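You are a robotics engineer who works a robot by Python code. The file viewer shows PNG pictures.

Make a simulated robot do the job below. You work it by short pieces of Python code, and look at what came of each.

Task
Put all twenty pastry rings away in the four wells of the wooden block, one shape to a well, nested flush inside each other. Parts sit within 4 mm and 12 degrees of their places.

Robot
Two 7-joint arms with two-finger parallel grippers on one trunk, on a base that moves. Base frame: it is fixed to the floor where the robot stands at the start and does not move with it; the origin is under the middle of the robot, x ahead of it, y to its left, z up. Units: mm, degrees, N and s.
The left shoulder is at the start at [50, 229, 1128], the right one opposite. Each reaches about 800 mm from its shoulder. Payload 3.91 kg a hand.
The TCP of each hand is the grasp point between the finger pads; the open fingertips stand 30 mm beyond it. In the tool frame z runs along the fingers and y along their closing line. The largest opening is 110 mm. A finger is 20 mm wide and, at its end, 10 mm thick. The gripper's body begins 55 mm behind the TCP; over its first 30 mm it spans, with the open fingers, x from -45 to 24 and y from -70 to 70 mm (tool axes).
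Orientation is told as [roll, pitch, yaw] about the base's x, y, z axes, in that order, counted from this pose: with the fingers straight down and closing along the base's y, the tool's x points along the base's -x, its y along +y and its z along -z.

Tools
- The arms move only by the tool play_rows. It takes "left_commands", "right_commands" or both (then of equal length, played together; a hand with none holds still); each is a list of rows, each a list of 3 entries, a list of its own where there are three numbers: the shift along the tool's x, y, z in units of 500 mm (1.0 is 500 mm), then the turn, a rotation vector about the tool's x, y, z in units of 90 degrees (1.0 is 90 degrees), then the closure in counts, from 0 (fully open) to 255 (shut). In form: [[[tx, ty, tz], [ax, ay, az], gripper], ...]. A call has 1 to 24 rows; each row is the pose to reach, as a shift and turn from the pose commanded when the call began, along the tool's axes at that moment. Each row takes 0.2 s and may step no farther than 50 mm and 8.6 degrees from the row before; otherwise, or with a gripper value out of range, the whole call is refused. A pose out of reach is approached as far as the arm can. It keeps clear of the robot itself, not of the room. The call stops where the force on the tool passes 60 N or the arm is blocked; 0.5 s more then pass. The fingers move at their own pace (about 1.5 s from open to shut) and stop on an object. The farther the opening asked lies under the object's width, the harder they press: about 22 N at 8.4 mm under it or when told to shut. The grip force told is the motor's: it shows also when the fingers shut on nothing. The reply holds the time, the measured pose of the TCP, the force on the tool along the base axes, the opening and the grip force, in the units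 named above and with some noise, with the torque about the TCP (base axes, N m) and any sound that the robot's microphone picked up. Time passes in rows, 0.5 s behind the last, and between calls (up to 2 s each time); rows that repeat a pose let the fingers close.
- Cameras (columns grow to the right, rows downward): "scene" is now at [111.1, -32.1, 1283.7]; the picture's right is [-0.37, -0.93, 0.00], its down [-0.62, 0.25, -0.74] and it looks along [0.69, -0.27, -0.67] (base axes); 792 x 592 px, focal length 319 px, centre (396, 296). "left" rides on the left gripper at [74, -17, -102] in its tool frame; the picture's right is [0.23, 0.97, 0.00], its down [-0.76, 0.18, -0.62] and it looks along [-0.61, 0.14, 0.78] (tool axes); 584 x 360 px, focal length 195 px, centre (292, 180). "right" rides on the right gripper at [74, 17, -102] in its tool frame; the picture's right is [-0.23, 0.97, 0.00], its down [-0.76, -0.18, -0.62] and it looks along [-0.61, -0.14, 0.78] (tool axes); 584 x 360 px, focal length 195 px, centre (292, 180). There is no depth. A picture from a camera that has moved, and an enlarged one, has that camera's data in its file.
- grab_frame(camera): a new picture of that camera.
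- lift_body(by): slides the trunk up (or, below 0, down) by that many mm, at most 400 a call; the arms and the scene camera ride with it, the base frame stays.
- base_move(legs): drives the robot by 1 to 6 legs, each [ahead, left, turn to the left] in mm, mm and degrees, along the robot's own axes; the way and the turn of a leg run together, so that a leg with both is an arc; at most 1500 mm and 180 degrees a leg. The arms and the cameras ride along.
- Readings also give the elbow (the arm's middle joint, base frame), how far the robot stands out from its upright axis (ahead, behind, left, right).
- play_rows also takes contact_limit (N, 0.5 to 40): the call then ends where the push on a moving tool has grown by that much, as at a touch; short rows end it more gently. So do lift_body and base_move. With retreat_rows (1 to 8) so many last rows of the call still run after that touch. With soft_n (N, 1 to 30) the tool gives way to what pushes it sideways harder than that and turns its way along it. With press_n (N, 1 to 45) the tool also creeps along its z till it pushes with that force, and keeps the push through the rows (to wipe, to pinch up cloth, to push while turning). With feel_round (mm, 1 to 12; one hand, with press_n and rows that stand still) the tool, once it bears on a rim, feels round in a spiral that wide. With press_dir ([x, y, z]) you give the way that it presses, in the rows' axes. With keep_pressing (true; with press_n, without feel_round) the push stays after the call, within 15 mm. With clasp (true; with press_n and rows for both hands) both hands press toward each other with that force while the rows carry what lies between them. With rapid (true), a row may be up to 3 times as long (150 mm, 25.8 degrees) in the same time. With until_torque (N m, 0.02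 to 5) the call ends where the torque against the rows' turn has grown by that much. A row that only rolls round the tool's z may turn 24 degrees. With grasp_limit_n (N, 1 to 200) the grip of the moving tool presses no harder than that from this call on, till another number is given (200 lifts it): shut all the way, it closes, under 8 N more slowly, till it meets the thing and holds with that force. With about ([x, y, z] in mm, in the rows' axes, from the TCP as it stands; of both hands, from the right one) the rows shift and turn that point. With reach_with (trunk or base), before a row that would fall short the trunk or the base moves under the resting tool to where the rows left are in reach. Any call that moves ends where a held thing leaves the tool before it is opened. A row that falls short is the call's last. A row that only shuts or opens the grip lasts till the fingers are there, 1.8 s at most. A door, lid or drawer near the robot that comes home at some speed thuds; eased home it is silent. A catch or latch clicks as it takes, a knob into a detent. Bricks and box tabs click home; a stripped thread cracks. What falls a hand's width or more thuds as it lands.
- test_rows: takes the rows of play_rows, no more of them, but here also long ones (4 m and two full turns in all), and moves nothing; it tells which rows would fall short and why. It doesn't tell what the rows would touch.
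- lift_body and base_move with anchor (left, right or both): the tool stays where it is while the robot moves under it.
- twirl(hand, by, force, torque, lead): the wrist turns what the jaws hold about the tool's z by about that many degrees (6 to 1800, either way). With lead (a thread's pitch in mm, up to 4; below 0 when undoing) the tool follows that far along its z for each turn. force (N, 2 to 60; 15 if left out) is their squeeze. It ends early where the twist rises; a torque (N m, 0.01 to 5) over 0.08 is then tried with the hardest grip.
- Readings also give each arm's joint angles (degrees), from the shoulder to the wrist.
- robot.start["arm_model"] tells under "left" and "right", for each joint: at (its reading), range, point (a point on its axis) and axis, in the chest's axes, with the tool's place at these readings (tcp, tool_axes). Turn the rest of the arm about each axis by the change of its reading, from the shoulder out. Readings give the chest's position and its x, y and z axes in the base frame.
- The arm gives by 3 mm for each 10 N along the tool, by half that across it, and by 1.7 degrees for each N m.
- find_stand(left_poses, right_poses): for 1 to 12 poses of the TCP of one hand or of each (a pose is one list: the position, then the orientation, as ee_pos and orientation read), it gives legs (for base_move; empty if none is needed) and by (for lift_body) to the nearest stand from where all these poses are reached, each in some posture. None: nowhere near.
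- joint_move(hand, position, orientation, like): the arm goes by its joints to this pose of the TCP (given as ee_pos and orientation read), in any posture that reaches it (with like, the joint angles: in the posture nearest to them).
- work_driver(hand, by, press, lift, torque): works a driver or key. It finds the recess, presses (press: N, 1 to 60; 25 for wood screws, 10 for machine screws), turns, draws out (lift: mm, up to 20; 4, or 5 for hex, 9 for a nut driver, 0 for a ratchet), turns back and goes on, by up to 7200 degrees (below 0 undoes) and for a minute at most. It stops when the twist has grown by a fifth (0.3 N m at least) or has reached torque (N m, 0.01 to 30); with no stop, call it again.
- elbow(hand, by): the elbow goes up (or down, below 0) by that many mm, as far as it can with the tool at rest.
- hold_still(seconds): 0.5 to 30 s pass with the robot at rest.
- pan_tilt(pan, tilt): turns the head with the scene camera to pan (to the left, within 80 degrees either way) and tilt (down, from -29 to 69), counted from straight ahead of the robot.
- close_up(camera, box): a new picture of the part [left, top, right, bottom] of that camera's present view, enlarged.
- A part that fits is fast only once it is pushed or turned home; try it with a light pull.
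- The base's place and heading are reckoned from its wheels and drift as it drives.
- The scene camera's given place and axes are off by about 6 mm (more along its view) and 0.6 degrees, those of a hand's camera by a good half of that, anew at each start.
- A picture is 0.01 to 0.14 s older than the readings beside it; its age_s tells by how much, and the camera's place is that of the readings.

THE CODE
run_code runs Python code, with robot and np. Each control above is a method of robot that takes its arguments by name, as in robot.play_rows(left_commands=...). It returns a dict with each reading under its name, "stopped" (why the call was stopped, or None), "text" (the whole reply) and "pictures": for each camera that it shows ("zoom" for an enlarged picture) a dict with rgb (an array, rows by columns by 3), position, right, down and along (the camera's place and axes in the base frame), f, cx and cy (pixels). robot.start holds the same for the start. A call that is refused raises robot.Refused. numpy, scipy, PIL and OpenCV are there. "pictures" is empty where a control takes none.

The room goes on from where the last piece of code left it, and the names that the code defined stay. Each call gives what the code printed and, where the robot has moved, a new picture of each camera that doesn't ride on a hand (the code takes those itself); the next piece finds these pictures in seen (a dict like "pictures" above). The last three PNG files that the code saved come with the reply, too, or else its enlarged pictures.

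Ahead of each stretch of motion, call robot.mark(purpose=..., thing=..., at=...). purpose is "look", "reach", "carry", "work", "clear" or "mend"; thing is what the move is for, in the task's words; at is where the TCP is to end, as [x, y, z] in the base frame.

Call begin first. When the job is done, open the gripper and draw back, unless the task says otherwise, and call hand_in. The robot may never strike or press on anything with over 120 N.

Request:
begin()

```text
The code runs in /workdir/runs/start0.
time_s: 0.0
left_ee_pos: [412.0, -63.1, 1052.4]
left_orientation: [0.0, 0.0, 0.0]
left_wrist_force: [0.3, -0.2, 0.2]
left_wrist_torque: [-0.03, 0.0, 0.03]
left_opening: 109.8
left_finger_force: 0.1
left_joint angles: [100.8, 3.4, -81.9, 84.4, 100.1, -99.7, 82.7]
left_elbow: [355.2, 225.8, 1189.9]
right_ee_pos: [311.4, -439.9, 1084.8]
right_orientation: [0.0, 0.1, -0.1]
right_wrist_force: [0.7, 0.5, -0.4]
right_wrist_torque: [-0.01, 0.0, -0.02]
right_opening: 110.3
right_finger_force: 0.2
right_joint angles: [51.7, 91.8, -23.6, 113.8, -76.7, 115.0, -154.4]
right_elbow: [59.7, -536.2, 1144.3]
trunk travel left (down, up): [-348.0, 155.0]
robot x, y, heading: [-0.8, 1.7, 0.3]
stands out: [457.0, 295.0, 295.0, 598.0]
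chest position: [-0.3, 0.1, 1128.5]
chest axes: [[1.0, 0.0, 0.0], [0.0, 1.0, 0.0], [0.0, 0.0, 1.0]]
head pan, tilt: [-21.4, 42.2]
at 0 s; pictures: scene
```

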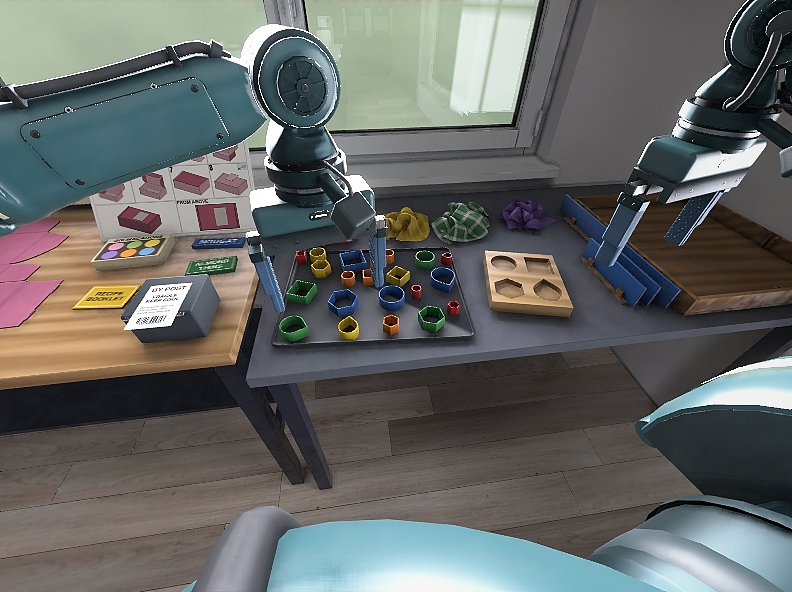

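```python
from PIL import Image
import json
print(robot.start.keys())
print({k:(v if k!='rgb' else v.shape) for k,v in robot.start['pictures']['scene'].items()})
print(robot.start['arm_model'])
z=robot.close_up(camera='scene',box=[265,225,485,365])
Image.fromarray(z['pictures']['zoom']['rgb']).save('z1.png')
print({k:(v if k!='rgb' else v.shape) for k,v in z['pictures']['zoom'].items()})
z2=robot.close_up(camera='scene',box=[470,235,590,325])
Image.fromarray(z2['pictures']['zoom']['rgb']).save('z2.png')
l=robot.grab_frame(camera='left'); r=robot.grab_frame(camera='right')
Image.fromarray(np.vstack([l['pictures']['left']['rgb'],r['pictures']['right']['rgb']])).save('lr.png')
print(l['text'])
```

```text
dict_keys(['stopped', 'text', 'time_s', 'left_ee_pos', 'left_orientation', 'left_wrist_force', 'left_wrist_torque', 'left_opening', 'left_finger_force', 'left_joint angles', 'left_elbow', 'right_ee_pos', 'right_orientation', 'right_wrist_force', 'right_wrist_torque', 'right_opening', 'right_finger_force', 'right_joint angles', 'right_elbow', 'trunk travel left (down, up)', 'robot x, y, heading', 'stands out', 'chest position', 'chest axes', 'head pan, tilt', 'pictures', 'arm_model'])
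{'position': array([ 111.1,  -32.1, 1283.7]), 'right': array([-0.3653, -0.9309,  0.    ]), 'down': array([-0.6247,  0.2452, -0.7413]), 'along': array([ 0.6901, -0.2708, -0.6711]), 'f': 319.2, 'cx': 396.0, 'cy': 296.0, 'age_s': 0.135, 'rgb': (592, 792, 3)}
{'left': {'at': [100.82, 3.37, -81.85, 84.44, 100.07, -99.67, 82.71], 'range': [[-66.0, 170.0], [-23.0, 147.0], [-147.0, 147.0], [2.0, 144.0], [-164.0, 164.0], [-115.0, 115.0], [-172.0, 172.0]], 'point': [[50.0, 164.6, 0.0], [50.0, 229.0, 0.0], [141.2, 234.5, 17.4], [354.6, 227.5, 61.1], [386.1, 136.7, 80.6], [411.6, -62.8, 114.8], [411.6, -62.8, 59.8]], 'axis': [[0.0, -1.0, 0.0], [-0.1878, 0.0, 0.9822], [-0.9805, -0.0588, -0.1875], [0.1941, -0.1415, -0.9707], [-0.1254, 0.9778, -0.1676], [-0.9919, -0.1271, 0.0003], [0.0004, -0.0003, 1.0]], 'slides': [False, False, False, False, False, False, False], 'tcp': [411.6, -62.7, -75.2], 'tool_axes': [[-1.0, -0.0002, 0.0004], [-0.0002, 1.0, 0.0003], [-0.0004, 0.0003, -1.0]]}, 'right': {'at': [51.7, 91.82, -23.57, 113.81, -76.69, 115.05, -154.35], 'range': [[-66.0, 170.0], [-23.0, 147.0], [-147.0, 147.0], [2.0, 144.0], [-164.0, 164.0], [-115.0, 115.0], [-172.0, 172.0]], 'point': [[50.0, -164.6, 0.0], [50.0, -229.0, 0.0], [47.7, -322.0, 1.8], [59.9, -539.1, 15.5], [145.0, -519.9, 60.4], [311.6, -439.9, 146.8], [311.6, -439.9, 91.8]], 'axis': [[0.0, -1.0, 0.0], [-0.6198, 0.0, -0.7847], [-0.025, -0.9995, 0.0197], [-0.4711, 0.0292, 0.8816], [0.8168, 0.3919, 0.4235], [-0.4327, 0.9016, 0.0001], [0.0, 0.0002, -1.0]], 'slides': [False, False, False, False, False, False, False], 'tcp': [311.6, -439.9, -43.2], 'tool_axes': [[-1.0, 0.0002, 0.0], [0.0002, 1.0, 0.0002], [0.0, 0.0002, -1.0]]}}
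{'position': array([ 111.1,  -32.1, 1283.7]), 'right': array([-0.3653, -0.9309,  0.    ]), 'down': array([-0.6247,  0.2452, -0.7413]), 'along': array([ 0.6901, -0.2708, -0.6711]), 'f': 1149.2, 'cx': 471.6, 'cy': 299.6, 'age_s': 0.135, 'rgb': (592, 792, 3)}
taken
at 0 s; pictures: z1.png, z2.png, lr.png
```

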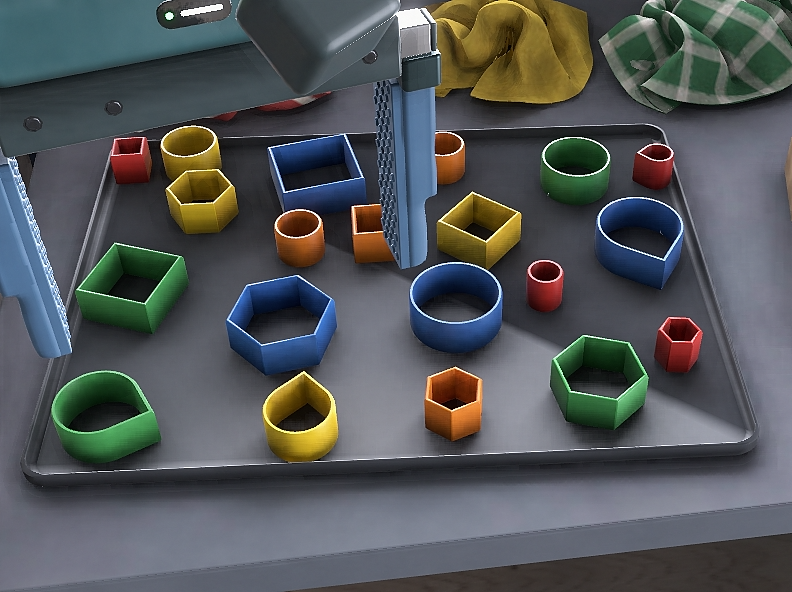

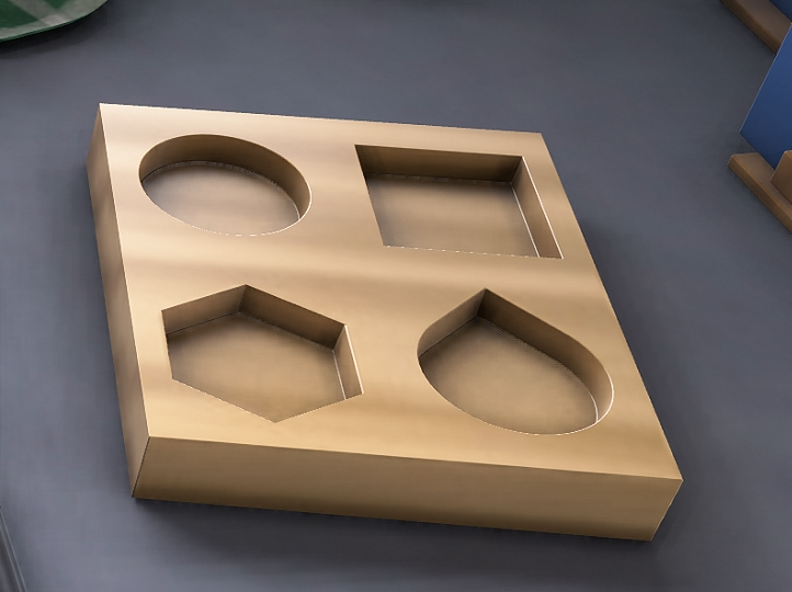

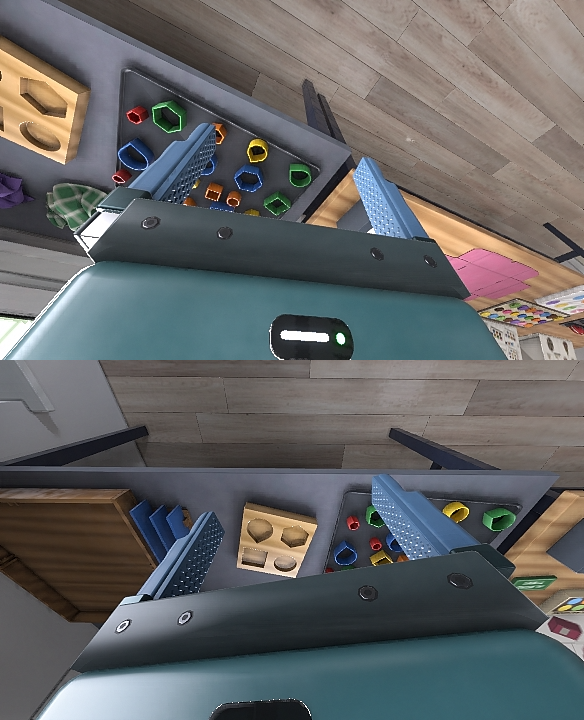

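```python
import cv2, pickle
from scipy.spatial.transform import Rotation as Rot
P={}
def zoom(cam,box,name):
    z=robot.close_up(camera=cam,box=box)['pictures']['zoom']
    P[name]=z
    Image.fromarray(z['rgb']).save(name+'.png')
    return z
def ray(p,u,v):
    d=np.array(p['along'])+np.array(p['right'])*(u-p['cx'])/p['f']+np.array(p['down'])*(v-p['cy'])/p['f']
    return np.array(p['position'],float),d/np.linalg.norm(d)
def onz(p,u,v,z):
    o,d=ray(p,u,v); return o+d*(z-o[2])/d[2]
def proj(p,X):
    X=np.asarray(X,float)-p['position']
    a=X@p['along']
    return np.stack([p['cx']+p['f']*(X@p['right'])/a,p['cy']+p['f']*(X@p['down'])/a],-1)
def tri(obs):
    A=np.zeros((3,3));b=np.zeros(3)
    for p,u,v in obs:
        o,d=ray(p,u,v);M=np.eye(3)-np.outer(d,d);A+=M;b+=M@o
    X=np.linalg.solve(A,b)
    return X,[np.round(proj(p,X)-[u,v],1) for p,u,v in obs]
P['s_tray']=z['pictures']['zoom'];P['s_block']=z2['pictures']['zoom']
a=zoom('left',[0,30,130,170],'l_block')
b=zoom('right',[225,130,335,225],'r_block')
c=zoom('left',[100,55,360,230],'l_tray')
for q in (a,b,c): print({k:(v if k!='rgb' else v.shape) for k,v in q.items()})
```

```text
{'position': array([ 336.5,  -80.2, 1155.1]), 'right': array([-0.2268,  0.9739,  0.0015]), 'down': array([0.7624, 0.1767, 0.6226]), 'along': array([ 0.6061,  0.1424, -0.7825]), 'f': 501.8, 'cx': 750.9, 'cy': 385.7, 'age_s': 0.139, 'rgb': (360, 584, 3)}
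{'position': array([ 237.5, -423. , 1186.6]), 'right': array([2.291e-01, 9.734e-01, 1.000e-04]), 'down': array([ 0.7603, -0.1789,  0.6245]), 'along': array([ 0.6079, -0.143 , -0.7811]), 'f': 739.5, 'cx': 337.5, 'cy': 189.5, 'age_s': 0.134, 'rgb': (360, 584, 3)}
{'position': array([ 336.5,  -80.2, 1155.1]), 'right': array([-0.2268,  0.9739,  0.0015]), 'down': array([0.7624, 0.1767, 0.6226]), 'along': array([ 0.6061,  0.1424, -0.7825]), 'f': 401.4, 'cx': 419.5, 'cy': 257.1, 'age_s': 0.139, 'rgb': (360, 584, 3)}
at 0 s; pictures: l_block.png, r_block.png, l_tray.png
```

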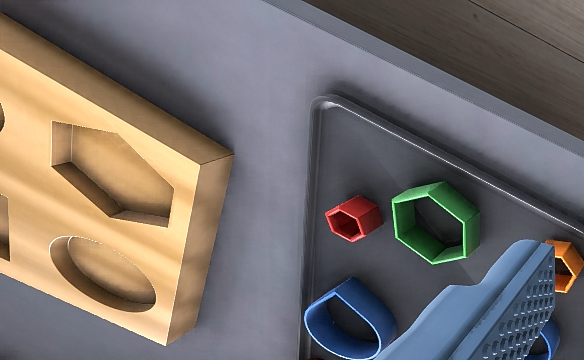

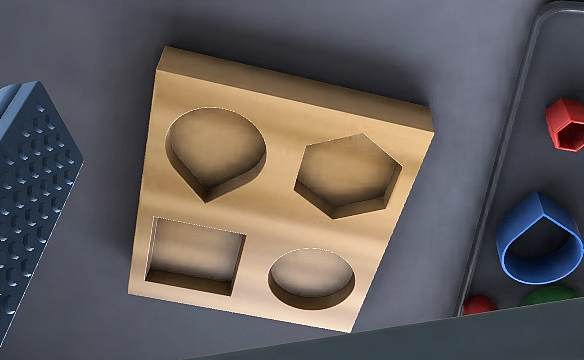

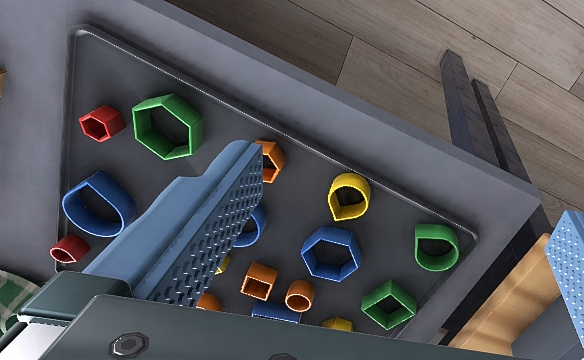

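```python
S=P['s_block'];Rb=P['r_block'];Lb=P['l_block']
for n,obs in dict(nl=[(S,149,436),(Rb,433,132),(Lb,201,164)],nr=[(S,683,479),(Rb,157,70)],fr=[(S,541,133),(Rb,128,293)],fl=[(S,100,103),(Rb,350,333),(Lb,166,346)],
   nlb=[(S,133,497),(Rb,429,106),(Lb,234,154)],nrb=[(S,652,541),(Rb,165,46)],
   hexfar=[(S,246,285),(Rb,333,219),(Lb,110,216)],tip=[(S,486,288),(Rb,205,203)],
   bluetip=[(P['s_tray'],665,257),(Rb,538,191),(Lb,336,289)]).items():
    X,e=tri(obs);print(n,X.round(1),e)
```

```text
nl [ 514.8 -423.9  793.3] [array([ 4.8, 10.2]), array([1.8, 3.6]), array([-1. ,  1.6])]
nr [ 433.1 -579.9  792.4] [array([7.8, 8.3]), array([2.9, 5.3])]
fr [ 612.3 -677.2  790.8] [array([3.2, 7. ]), array([1.1, 3.9])]
fl [ 690.9 -518.6  794.2] [array([3. , 8.7]), array([0.9, 1.4]), array([-1.3,  2.8])]
nlb [ 514.2 -423.6  765. ] [array([4.5, 9.5]), array([1.7, 5. ]), array([-0.5, -0. ])]
nrb [ 432.5 -580.   763.1] [array([8.3, 8.5]), array([3. , 5.4])]
hexfar [ 570.4 -503.5  793.9] [array([4.5, 9.1]), array([1.5, 2.2]), array([-1. ,  2.5])]
tip [ 539.6 -587.9  791.5] [array([4.4, 7.6]), array([1.5, 4.3])]
bluetip [ 593.2 -359.9  792.8] [array([ 4.1, 15.6]), array([ 4.7, 17.5]), array([-1.4, -3. ])]
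at 0 s; pictures: none, as the robot has not moved
```

```python
def rectify(p,z,c,ang,W,H,s):
    # c centre xy, ang: direction of 'up' in picture (deg), s px per mm
    a=np.radians(ang);up=np.array([np.cos(a),np.sin(a)]);rt=np.array([np.sin(a),-np.cos(a)])
    uu,vv=np.meshgrid(np.arange(int(W*s)),np.arange(int(H*s)))
    xy=np.array(c)+((uu-W*s/2)/s)[...,None]*rt-((vv-H*s/2)/s)[...,None]*up
    X=np.concatenate([xy,np.full(uu.shape+(1,),z)],-1)
    m=proj(p,X).astype(np.float32)
    return cv2.remap(p['rgb'],m[...,0],m[...,1],cv2.INTER_CUBIC)
S0=robot.start['pictures']['scene']
for n,(u,v) in dict(edgeL=(247,379),edgeR=(790,318),trayNL=(272,346),trayNR=(474,337),trayFR=(449,247),trayFL=(294,249),backL=(400,200),backR=(640,186)).items():
    print(n,onz(S0,u,v,763).round(0))
w=zoom('scene',[250,190,610,400],'s_wide')
im=rectify(w,790,(640,-330),-27,800,500,1.5)
Image.fromarray(im).save('rect.png')
im=rectify(S0,763,(500,-300),-27,2000,1400,0.5)
Image.fromarray(im).save('rect2.png')
```

```text
edgeL [532. 105. 763.]
edgeR [  253. -1044.   763.]
trayNL [597.  53. 763.]
trayNR [ 465. -349.  763.]
trayFR [ 789. -465.  763.]
trayFL [944. -41. 763.]
backL [1126. -446.  763.]
backR [  896. -1369.   763.]
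at 0 s; pictures: s_wide.png, rect.png, rect2.png
```

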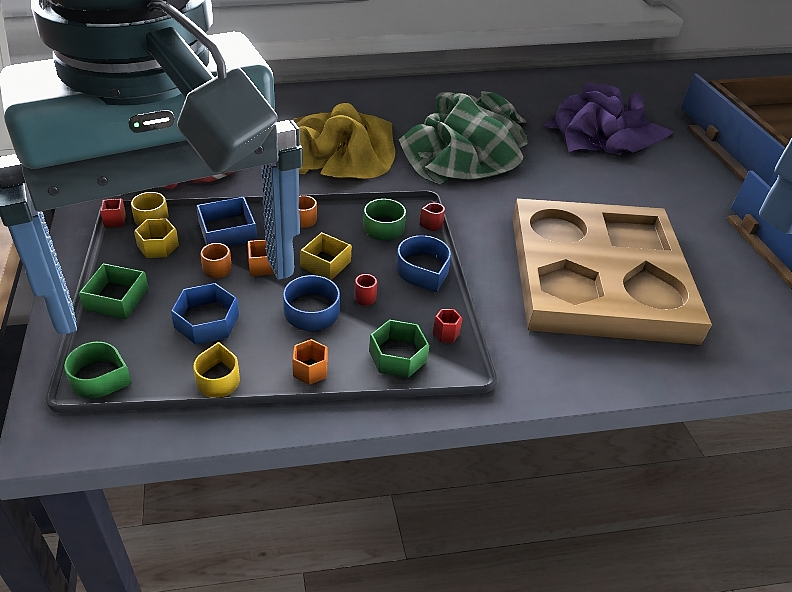

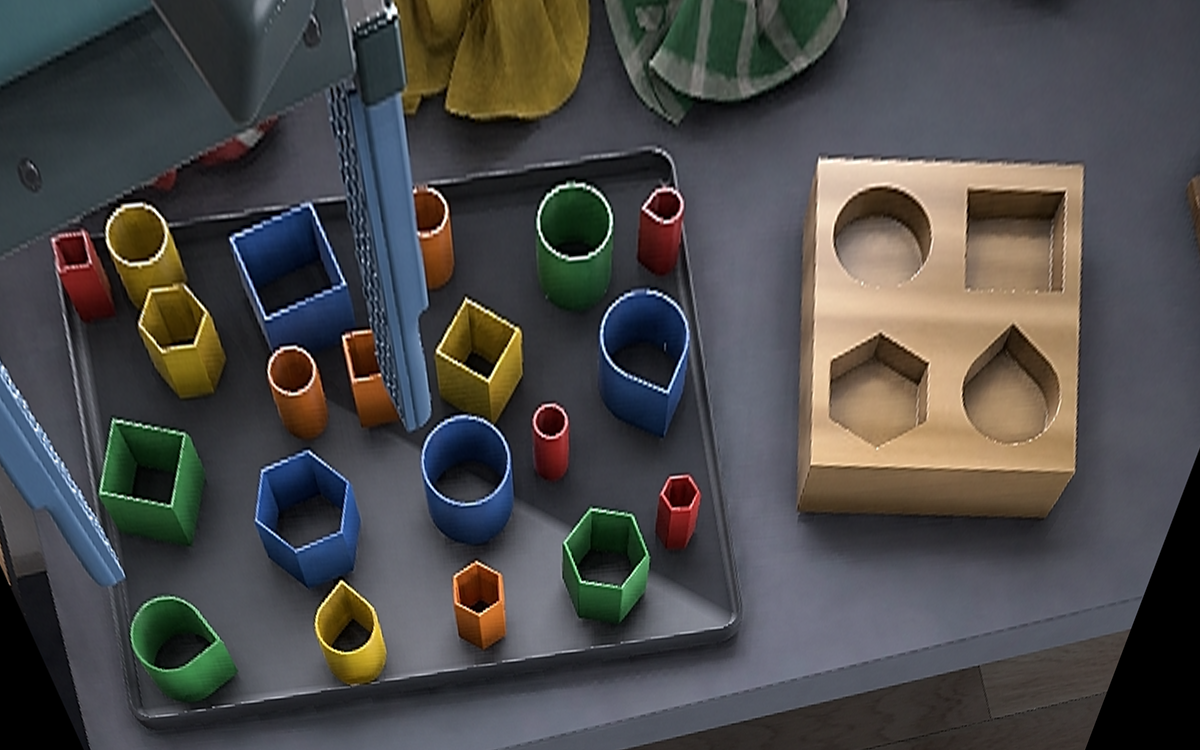

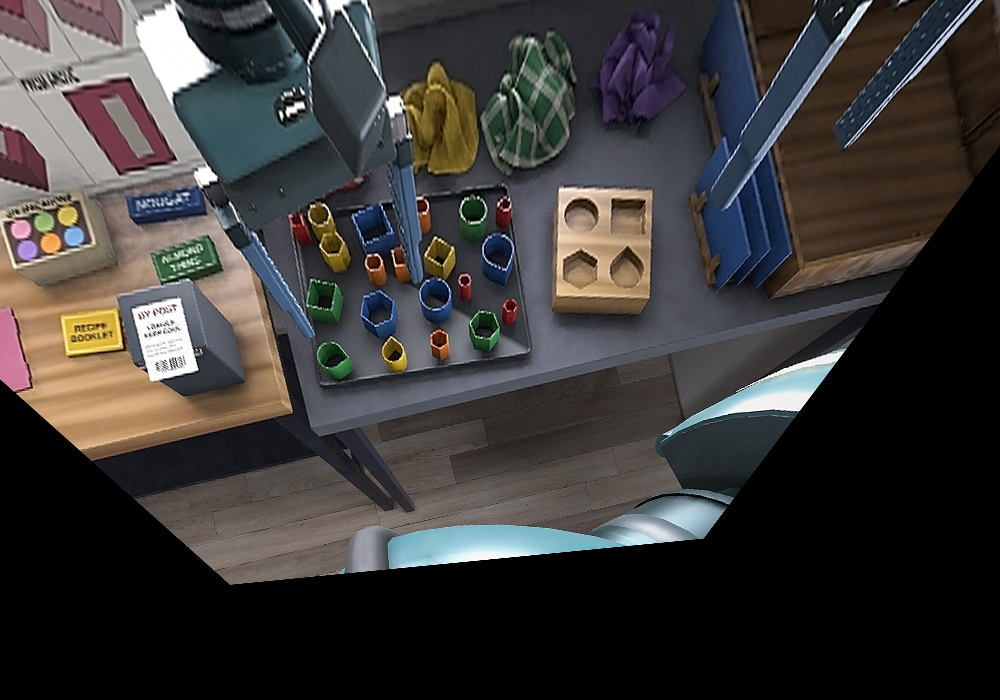

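```python
import time
a=zoom('scene',[485,268,565,308],'a')
b=zoom('scene',[322,282,372,322],'b')
c=zoom('left',[340,140,450,260],'c')
for n,(u,v) in dict(w1=(612,348),w2=(650,398),leg=(325,489),leg2=(298,482)).items():
    p=onz(S0,u,v,0);print(n,p.round(0),'table uv',round(p[0]*.972-p[1]*.235),round(p[0]*.235+p[1]*.972))
pts=[(616,0),(876,-55),(594,-618),(504,-568),(724,-418),(634,-539),(540,-488),(510,-310)]
for yaw in (-30,0,-60):
  for zz in (815,):
    r=robot.find_stand(left_poses=[[x,y,zz,0,0,yaw] for x,y in pts]+[[876,-55,880,0,0,yaw],[594,-618,880,0,0,yaw]])
    print(yaw,r['text'])
```

```text
w1 [  664. -1428.     0.] table uv 981 -1231
w2 [  394. -1351.     0.] table uv 700 -1221
leg [563.  65.   0.] table uv 532 195
leg2 [621. 152.   0.] table uv 568 293
-30 legs: [[225.0, -75.0, 0.0], [0.0, 0.0, -90.0]]
by: 0.0
0 legs: [[225.0, -75.0, 0.0], [0.0, 0.0, -90.0]]
by: 0.0
-60 legs: [[225.0, -75.0, 0.0], [0.0, 0.0, -90.0]]
by: 0.0
at 0 s; pictures: scene, a.png, b.png, c.png
```

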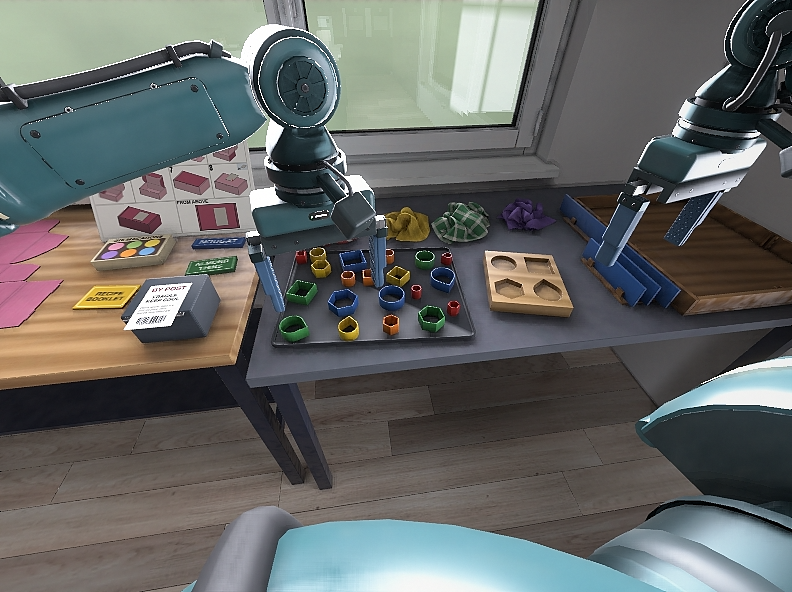

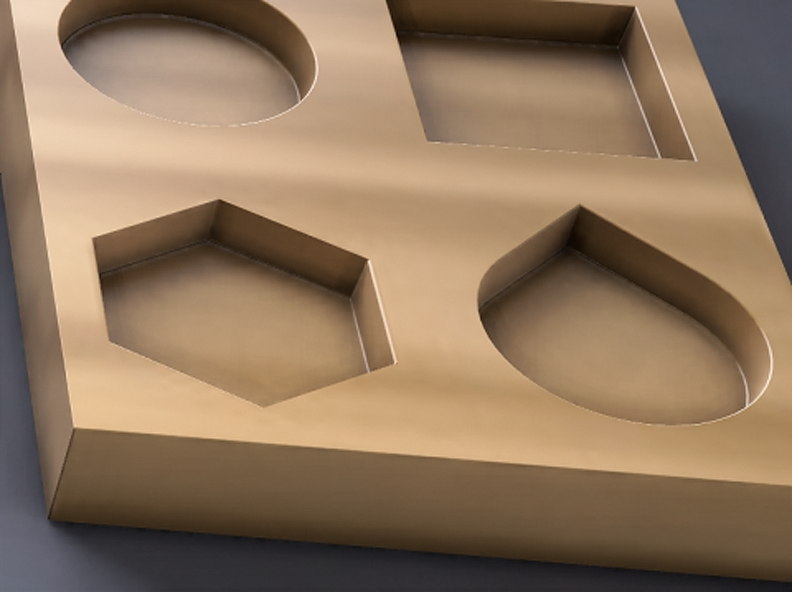

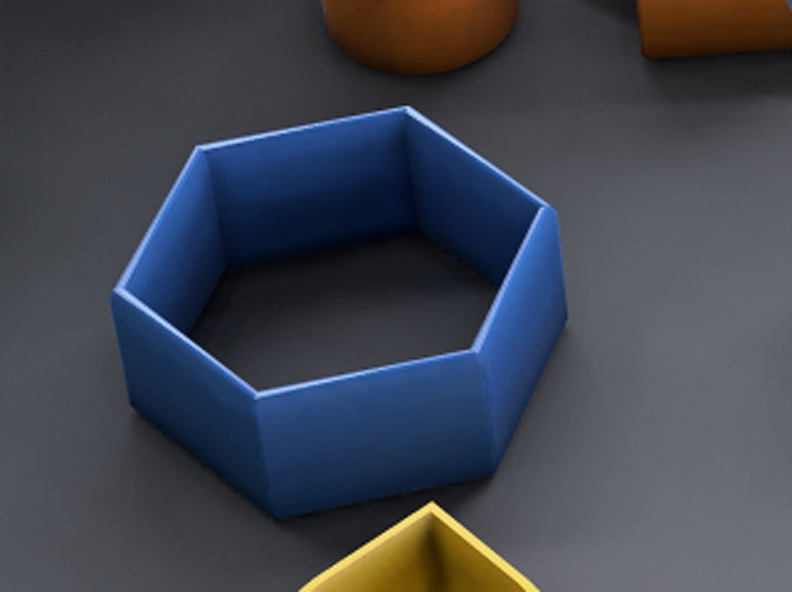

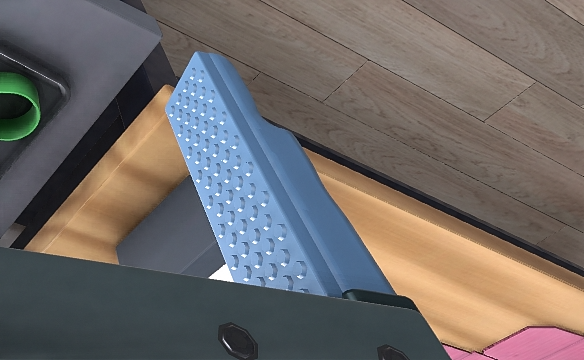

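```python
def vdrop(p,top,bot,z):
    X=onz(p,*top,z);o,d=ray(p,*bot)
    t=((X[:2]-o[:2])@d[:2])/(d[:2]@d[:2])
    Y=o+t*d
    return round(z-Y[2],1),np.round(np.linalg.norm(Y[:2]-X[:2]),1)
A=P['a'];B=P['b']
print('well',vdrop(A,(219,200),(214,240),792),vdrop(A,(580,205),(566,246),792),vdrop(A,(636,7),(620,47),792))
print('block',vdrop(A,(73,429),(49,519),792))
print('ring',vdrop(B,(257,398),(278,519),792),vdrop(B,(478,352),(494,472),792),vdrop(B,(113,291),(131,405),792))
h=[onz(B,u,v,792) for u,v in [(257,399),(478,353),(553,207),(408,106),(198,147),(113,291)]]
print([np.linalg.norm(h[i]-h[(i+1)%6]).round(1) for i in range(6)])
h=[onz(A,u,v,792) for u,v in [(219,200),(371,260),(397,363),(262,407),(107,342),(93,238)]]
print([np.linalg.norm(h[i]-h[(i+1)%6]).round(1) for i in range(6)])
```

```text
well (np.float64(12.3), np.float64(1.6)) (np.float64(12.9), np.float64(0.5)) (np.float64(13.1), np.float64(0.1))
block (np.float64(28.7), np.float64(0.2))
ring (np.float64(25.8), np.float64(0.0)) (np.float64(25.6), np.float64(0.1)) (np.float64(24.1), np.float64(0.7))
[np.float64(33.3), np.float64(33.7), np.float64(34.7), np.float64(33.4), np.float64(34.1), np.float64(34.3)]
[np.float64(38.4), np.float64(37.5), np.float64(38.6), np.float64(37.7), np.float64(38.6), np.float64(37.5)]
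at 0 s; pictures: none, as the robot has not moved
```

```python
from scipy.optimize import least_squares
AM=robot.start['arm_model']['left']
q0=np.array(AM['at']);rng=np.array(AM['range'])
def fk(q):
    T=np.eye(4);pts=[]
    for i in range(7):
        ax=np.array(AM['axis'][i]);ax/=np.linalg.norm(ax);p=np.array(AM['point'][i])
        pts.append(T[:3,:3]@p+T[:3,3])
        R=Rot.from_rotvec(ax*np.radians(q[i]-q0[i])).as_matrix()
        M=np.eye(4);M[:3,:3]=R;M[:3,3]=p-R@p;T=T@M
    return T[:3,:3]@AM['tcp']+T[:3,3],T[:3,:3]@np.array(AM['tool_axes']).T,pts
R0=np.diag([-1.,1,-1])
def Rtool(rpy): return Rot.from_euler('xyz',rpy,degrees=True).as_matrix()@R0
def ik(p,yaw,qs):
    Rt=Rtool([0,0,yaw])
    def f(q):
        a,R,_=fk(q)
        return np.r_[a-p,200*Rot.from_matrix(R@Rt.T).as_rotvec(),0.01*(q-qs)]
    s=least_squares(f,qs,bounds=(rng[:,0]+3,rng[:,1]-3))
    return s.x,np.linalg.norm(s.fun[:6])
def chk(x,y,h,zc=1128):
    c,s=np.cos(np.radians(h)),np.sin(np.radians(h))
    for px,py in pts:
        dx,dy=px-x,py-y
        p=np.array([c*dx+s*dy,-s*dx+c*dy,812-zc])
        q,e=ik(p,-20-h,q0)
        print((px,py),p.round(0),'d',np.linalg.norm(p+[0,0,190]-np.array([50,229,0])).round(0),'err',e.round(1),q.round(0),'elbow z',(fk(q)[2][3][2]+zc).round(0))
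chk(144,-318,-35)
for i in range(4):
    g=robot.grab_frame(camera='left');p=g['pictures']['left'];print(p['position'],p['along'],p['right'],[k for k in g.keys()])
```

```text
(616, 0) [ 204.  531. -316.] d 362.0 err 0.0 [  78.  114. -108.  115.   82.  -62.   17.] elbow z 1145.0
(876, -55) [ 449.  635. -316.] d 583.0 err 0.0 [ 72.  65. -90.  43.  97. -74.  -9.] elbow z 1083.0
(594, -618) [ 541.   12. -316.] d 551.0 err 0.0 [ 79.   6. -97.  59.  85. -78.  70.] elbow z 1067.0
(504, -568) [ 438.    2. -316.] d 467.0 err 0.0 [ 79.  13. -99.  88.  79. -79.  91.] elbow z 1065.0
(724, -418) [ 532.  251. -316.] d 499.0 err 0.0 [ 79.  41. -96.  78.  84. -76.  54.] elbow z 1079.0
(634, -539) [ 528.  100. -316.] d 511.0 err 0.0 [ 79.  22. -97.  74.  83. -77.  69.] elbow z 1071.0
(540, -488) [ 422.   88. -316.] d 417.0 err 0.0 [ 78.  29. -99. 101.  77. -78.  89.] elbow z 1069.0
(510, -310) [ 295.  216. -316.] d 276.0 err 0.0 [  75.   62. -104.  134.   66.  -76.   91.] elbow z 1082.0
[ 336.5  -80.2 1155.1] [ 0.6061  0.1424 -0.7825] [-0.2268  0.9739  0.0015] ['stopped', 'text', 'taken', 'pictures']
[ 336.5  -80.2 1155.1] [ 0.6061  0.1424 -0.7825] [-0.2268  0.9739  0.0015] ['stopped', 'text', 'taken', 'pictures']
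[ 336.5  -80.2 1155.1] [ 0.6061  0.1424 -0.7825] [-0.2268  0.9739  0.0015] ['stopped', 'text', 'taken', 'pictures']
[ 336.5  -80.2 1155.1] [ 0.6061  0.1424 -0.7825] [-0.2268  0.9739  0.0015] ['stopped', 'text', 'taken', 'pictures']
at 0 s; pictures: none, as the robot has not moved
```

```python
robot.mark(purpose='reach',thing='pastry rings on the tray',at=[445,-606,1052])
r=robot.base_move(legs=[[236,-266,-35.3]])
print(r['text'])
r=robot.pan_tilt(pan=28,tilt=50)
print(r['text'])
```

```text
time_s: 3.2
left_ee_pos: [445.0, -611.4, 1053.4]
left_orientation: [0.0, 0.0, -35.9]
left_wrist_force: [-0.3, -0.8, 0.2]
left_wrist_torque: [0.0, 0.01, -0.04]
left_opening: 109.8
left_finger_force: 0.0
left_joint angles: [100.8, 3.4, -81.9, 84.4, 100.1, -99.7, 82.7]
left_elbow: [570.1, -343.4, 1186.2]
right_ee_pos: [142.9, -858.5, 1085.2]
right_orientation: [0.1, 0.0, -35.8]
right_wrist_force: [-0.5, -0.4, -0.7]
right_wrist_torque: [-0.03, 0.01, -0.01]
right_opening: 110.3
right_finger_force: 0.0
right_joint angles: [51.7, 91.8, -23.6, 113.8, -76.7, 115.0, -154.4]
right_elbow: [-120.2, -792.4, 1139.5]
trunk travel left (down, up): [-348.0, 155.0]
robot x, y, heading: [148.6, -322.9, -35.6]
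stands out: [457.0, 295.0, 295.0, 598.0]
chest position: [148.9, -319.6, 1128.7]
chest axes: [[0.8102, -0.5862, -0.0002], [0.5862, 0.8102, 0.0002], [0.0, -0.0003, 1.0]]
head pan, tilt: [-21.4, 42.2]
time_s: 4.8
left_ee_pos: [445.0, -611.5, 1053.5]
left_orientation: [0.0, 0.0, -35.9]
left_wrist_force: [-1.0, 0.5, 0.6]
left_wrist_torque: [0.01, 0.04, 0.0]
left_opening: 109.8
left_finger_force: 0.1
left_joint angles: [100.8, 3.4, -81.9, 84.4, 100.1, -99.7, 82.7]
left_elbow: [568.3, -344.4, 1190.5]
right_ee_pos: [142.9, -858.6, 1085.3]
right_orientation: [0.1, 0.0, -35.8]
right_wrist_force: [-0.4, 0.4, 0.5]
right_wrist_torque: [0.01, 0.02, 0.02]
right_opening: 110.3
right_finger_force: 0.0
right_joint angles: [51.7, 91.8, -23.6, 113.8, -76.7, 115.0, -154.4]
right_elbow: [-120.2, -792.4, 1139.5]
trunk travel left (down, up): [-348.0, 155.0]
robot x, y, heading: [148.6, -323.1, -35.6]
stands out: [457.0, 295.0, 295.0, 598.0]
chest position: [148.9, -319.6, 1128.7]
chest axes: [[0.8101, -0.5863, 0.0], [0.5863, 0.8101, 0.0], [0.0, 0.0, 1.0]]
head pan, tilt: [27.9, 50.1]
at 5 s; pictures: scene
```

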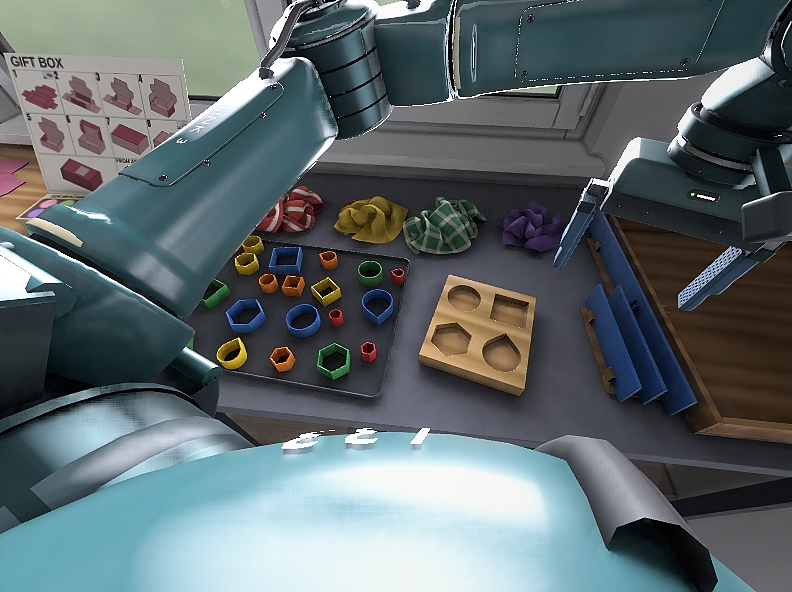

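```python
S1=seen['scene'];P['S1']=S1
state=r
a=zoom('scene',[410,270,545,400],'s1_block')
b=zoom('scene',[190,230,420,400],'s1_tray')
L=robot.grab_frame(camera='left')['pictures']['left'];P['L1']=L
Image.fromarray(L['rgb']).save('l.png')
print({k:(v if k!='rgb' else v.shape) for k,v in L.items()})
print({k:(v if k!='rgb' else v.shape) for k,v in S1.items()})
```

```text
{'position': array([ 374.4, -583.5, 1154.8]), 'right': array([ 3.845e-01,  9.231e-01, -3.000e-04]), 'down': array([ 0.7221, -0.3006,  0.623 ]), 'along': array([ 0.5751, -0.2398, -0.7822]), 'f': 195.1, 'cx': 292.0, 'cy': 180.0, 'age_s': 0.132, 'rgb': (360, 584, 3)}
{'position': array([ 251.7, -348.5, 1272. ]), 'right': array([-0.1394, -0.9902,  0.    ]), 'down': array([-0.7593,  0.1069, -0.6419]), 'along': array([ 0.6357, -0.0895, -0.7668]), 'f': 319.2, 'cx': 396.0, 'cy': 296.0, 'age_s': 0.129, 'rgb': (592, 792, 3)}
at 5 s; pictures: s1_block.png, s1_tray.png, l.png
```

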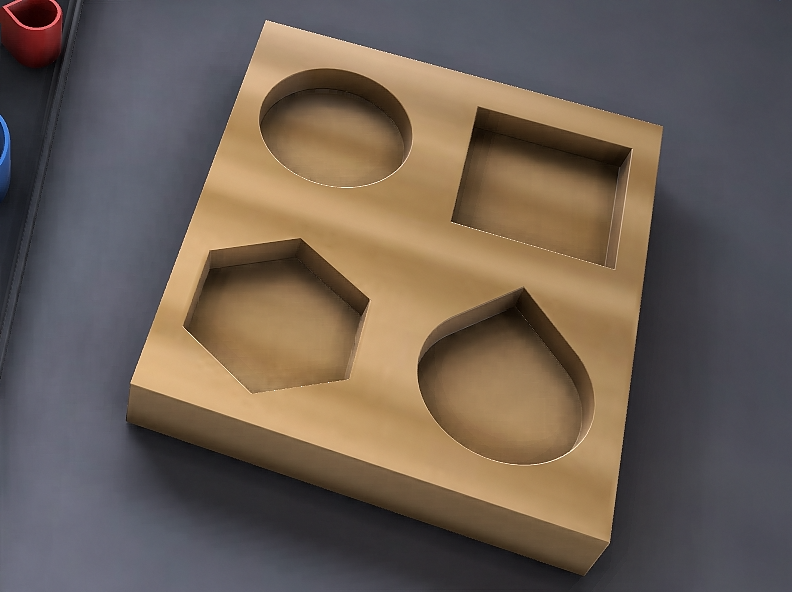

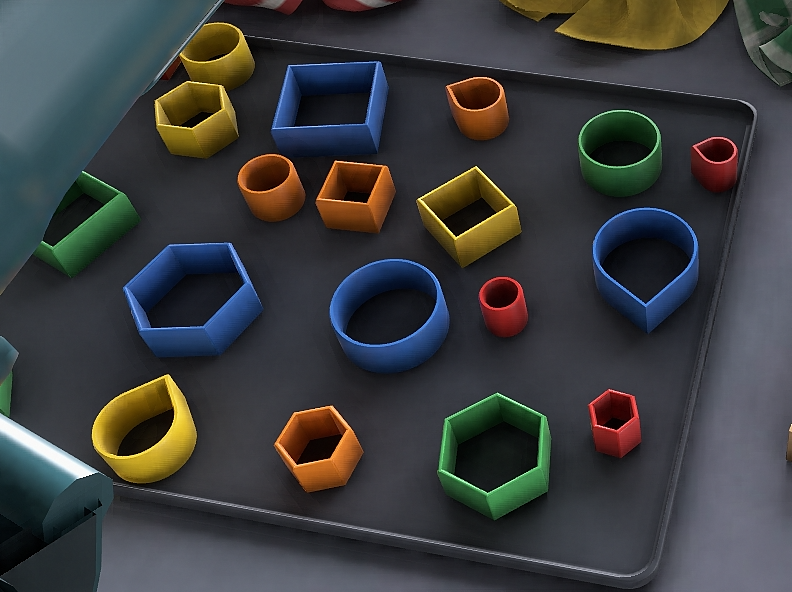

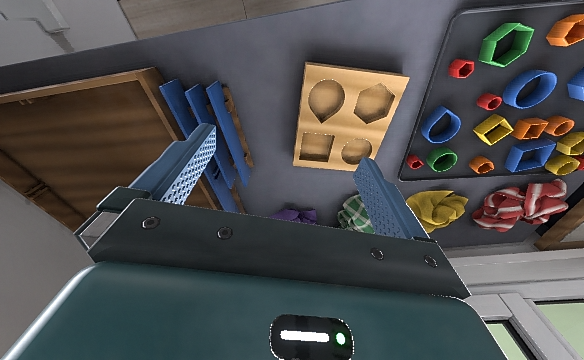

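```python
from scipy.ndimage import map_coordinates, gaussian_filter
from scipy.optimize import minimize
CAL={'scene':np.zeros(6),'left':np.zeros(6)}
def corr(p,c=None):
    c=CAL[p['cam']] if c is None else c
    R=np.stack([p['right'],p['down'],p['along']],1).astype(float)
    U,_,Vt=np.linalg.svd(R);R=U@Vt
    R2=R@Rot.from_rotvec(np.radians(c[3:])).as_matrix()
    q=dict(p);q['position']=np.array(p['position'])+R@c[:3];q['right'],q['down'],q['along']=R2.T
    return q
KD=2**.5
def outline(shape,r,n=96,corner=0.12):
    # points and outward normals; r = inradius; local +x: a flat's normal (square, hex) or the tip (drop)
    if shape=='circle':
        a=np.arange(n)*2*np.pi/n;N=np.c_[np.cos(a),np.sin(a)];return r*N,N
    if shape in('square','hex'):
        k=4 if shape=='square' else 6;m=n//k;h=np.tan(np.pi/k)
        s=np.linspace(-1+corner,1-corner,m)*h;Ps=[];Ns=[]
        for i in range(k):
            a=i*2*np.pi/k;nn=np.array([np.cos(a),np.sin(a)]);t=np.array([-nn[1],nn[0]])
            Ps.append(r*(nn+s[:,None]*t));Ns.append(np.tile(nn,(m,1)))
        return np.vstack(Ps),np.vstack(Ns)
    a0=np.arccos(1/KD);m=n//6
    a=np.linspace(a0,2*np.pi-a0,n-2*m);N=np.c_[np.cos(a),np.sin(a)]
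    s=np.linspace(0.03,1-corner,m)[:,None];tip=np.array([KD,0])
    Pp=np.vstack([N[0]+(tip-N[0])*s[::-1],N,N[-1]+(tip-N[-1])*s])
    return r*Pp,np.vstack([np.tile(N[0],(m,1)),N,np.tile(N[-1],(m,1))])
def rot2(t):
    t=np.radians(t);return np.array([[np.cos(t),-np.sin(t)],[np.sin(t),np.cos(t)]])
def place3(Pp,x,y,th,z): return np.c_[Pp@rot2(th).T+[x,y],np.full(len(Pp),z)]
def ringimg(rgb,col):
    f=rgb.astype(np.float32);R,G,Bc=f[...,0],f[...,1],f[...,2];V=f.max(-1)+6
    if col=='red': m=(R-1.0*G-0.2*Bc)/V; m=(m-0.25)/0.2; m=np.minimum(m,((Bc-G)/V+0.2)/0.1)
    elif col=='orange': m=((R-Bc)/V-0.5)/0.18; m=np.minimum(m,np.minimum(((G-Bc)/V-0.08)/0.1,((R-G)/V-0.2)/0.1))
    elif col=='yellow': m=((G-Bc)/V-0.3)/0.2
    elif col=='green': m=(G-np.maximum(R,Bc))/V/0.25
    elif col=='blue': m=((Bc-R)/V-0.15)/0.25
    return V*np.clip(m,0,1)
def samp(I,uv): return map_coordinates(I,[uv[:,1]-.5,uv[:,0]-.5],order=1,mode='nearest')
WALL=1.6
def rimscore(p,I,shape,r,x,y,th,z,d,wall=None,each=False):
    wall=WALL if wall is None else wall
    tot=0
    for rr,sg in((r,1),(r-wall,-1)):
        Pp,N=outline(shape,rr)
        a=samp(I,proj(p,place3(Pp-sg*d*N,x,y,th,z)));b=samp(I,proj(p,place3(Pp+sg*d*N,x,y,th,z)))
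        g=a-b;tot=tot+np.sign(g)*(np.sqrt(np.abs(g)+4)-2)
    return tot if each else tot.mean()
def fitring(p,shape,col,r,x,y,th,z,search=4,dth=10,free_r=False,free_z=False):
    I0=ringimg(p['rgb'],col);sc=p['f']/np.linalg.norm(np.array([x,y,z])-p['position'])
    if search>0:
        I=gaussian_filter(I0,0.5*sc);best=(-1e9,)
        for t in ([th] if shape=='circle' or dth==0 else th+np.arange(-dth,dth+.1,5)):
            for dx in np.arange(-search,search+.1,1):
                for dy in np.arange(-search,search+.1,1):
                    s=rimscore(p,I,shape,r,x+dx,y+dy,t,z,0.8)
                    if s>best[0]: best=(s,x+dx,y+dy,t)
        _,x,y,th=best
    v=np.array([x,y,th,r,z],float);idx=[0,1]+([2] if shape!='circle' else [])+([3] if free_r else [])+([4] if free_z else [])
    for sg,d in((0.4,0.6),(0.2,0.35)):
        I=gaussian_filter(I0,max(sg*sc,0.6))
        def f(w):
            u=v.copy();u[idx]=w;return -rimscore(p,I,shape,u[3],u[0],u[1],u[2],u[4],d)
        st=np.array([.5,.5,2,.3,1])[idx]*sg/0.4
        o=minimize(f,v[idx],method='Nelder-Mead',options=dict(initial_simplex=np.vstack([v[idx],v[idx]+np.diag(st)]),xatol=.01,fatol=1e-4))
        v[idx]=o.x
    return v,-o.fun
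def draw(im,p,shape,r,x,y,th,z,c=(255,255,255),both=True):
    for rr in ((r,r-WALL) if both else (r,)):
        uv=proj(p,place3(outline(shape,rr,96,0)[0],x,y,th,z))-.5
        cv2.polylines(im,[(uv*16).round().astype(np.int32)],True,c,1,cv2.LINE_AA,4)
def look(cam,X,span):
    g=robot.grab_frame(camera=cam)['pictures'][cam];g['cam']=cam
    q=corr(g);u,v=proj(q,X);H,W=g['rgb'].shape[:2]
    h=max(span*q['f']/((np.array(X)-q['position'])@q['along']),H/6);w=h*W/H
    l=int(np.clip(u-w/2,0,W-w));t=int(np.clip(v-h/2,0,H-h))
    zz=robot.close_up(camera=cam,box=[l,t,min(W,int(l+w)),min(H,int(t+h))])['pictures']['zoom'];zz['cam']=cam
    return zz
SIZE=dict(red=11.5,orange=16,yellow=20.5,green=25,blue=29.5)
T=P['s1_tray']
init={('circle','yellow'):(212,41,None),('hex','yellow'):(190,104,(223,86)),('square','blue'):(329,94,(381,62)),('drop','orange'):(477,93,(446,86)),
('circle','green'):(620,138,None),('drop','red'):(717,150,(692,149)),('circle','orange'):(267,173,None),('square','orange'):(352,182,(387,164)),
('square','yellow'):(465,201,(477,167)),('drop','blue'):(646,249,(646,304)),('circle','red'):(502,292,None),('circle','blue'):(386,301,None),
('hex','blue'):(185,285,(232,243)),('drop','yellow'):(134,422,(169,375)),('hex','orange'):(314,435,(331,406)),('hex','green'):(494,440,(498,393)),('hex','red'):(613,409,(610,390))}
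RING={};ZP={}
for k,(u,v,cn) in init.items():
    X=onz(T,u,v,792);th=0
    if cn:
        Y=onz(T,*cn,792)-X;th=np.degrees(np.arctan2(Y[1],Y[0]))-dict(square=45,hex=30,drop=0)[k[0]]
    zp=look('scene',X,90);ZP[k]=zp
    v_,s=fitring(corr(zp),k[0],k[1],SIZE[k[1]],X[0],X[1],th,792,search=2,dth=5,free_r=True)
    RING[k]=v_;print(k,v_.round(2),round(s,2))
def tile(items,name,n=6,sz=260):
    ts=[]
    for p,sh,v in items:
        im=p['rgb'].copy();c=proj(p,[v[0],v[1],v[4]]);sc=p['f']/np.linalg.norm(np.array([v[0],v[1],v[4]])-p['position']);h=(v[3]*1.5+6)*sc
        k=sz/(2*h);M=np.array([[k,0,sz/2-k*c[0]+.5*k-.5],[0,k,sz/2-k*c[1]+.5*k-.5]])
        im=cv2.warpAffine(im,M,(sz,sz),flags=cv2.INTER_CUBIC)
        q=dict(p);q['f']=p['f']*k;q['cx']=(p['cx']-c[0])*k+sz/2;q['cy']=(p['cy']-c[1])*k+sz/2
        for rr in (v[3],v[3]-WALL):
            for u_,v_ in proj(q,place3(outline(sh,rr,48,0)[0],v[0],v[1],v[2],v[4])): 
                if 0<=u_<sz and 0<=v_<sz: im[int(v_),int(u_)]=255
        ts.append(im)
    while len(ts)%n: ts.append(np.zeros((sz,sz,3),np.uint8))
    Image.fromarray(np.vstack([np.hstack(ts[i:i+n]) for i in range(0,len(ts),n)])).save(name)
tile([(corr(ZP[k]),k[0],RING[k]) for k in RING],'t.png')
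```

```text
('circle', 'yellow') [857.   -98.83   0.    20.49 792.  ] 8.97
('hex', 'yellow') [796.79 -94.51 -75.87  20.37 792.  ] 12.13
('square', 'blue') [ 795.26 -179.76  -93.99   29.56  792.  ] 9.88
('drop', 'orange') [ 780.92 -275.21   62.56   15.82  792.  ] 6.98
('circle', 'green') [ 730.23 -360.14    0.     24.96  792.  ] 15.82
('drop', 'red') [ 711.45 -418.68   68.67   11.25  792.  ] 9.71
('circle', 'orange') [ 730.19 -149.01    0.     15.89  792.  ] 14.69
('square', 'orange') [ 715.12 -200.12 -104.61   15.9   792.  ] 12.79
('square', 'yellow') [ 690.26 -266.98  -56.68   20.34  792.  ] 14.28
('drop', 'blue') [ 642.63 -367.01  174.69   29.41  792.  ] 16.4
('circle', 'red') [ 621.44 -285.84    0.     11.36  792.  ] 16.02
('circle', 'blue') [ 624.52 -224.29    0.     29.4   792.  ] 14.05
('hex', 'blue') [ 651.03 -115.81  -65.34   29.46  792.  ] 11.73
('drop', 'yellow') [ 566.32 -104.69  -21.25   20.31  792.  ] 12.82
('hex', 'orange') [ 545.38 -192.43  -54.28   15.82  792.  ] 14.21
('hex', 'green') [ 530.17 -280.25  -35.82   24.78  792.  ] 14.95
('hex', 'red') [ 539.51 -340.44  -23.76   11.44  792.  ] 12.63
at 5 s; pictures: t.png
```

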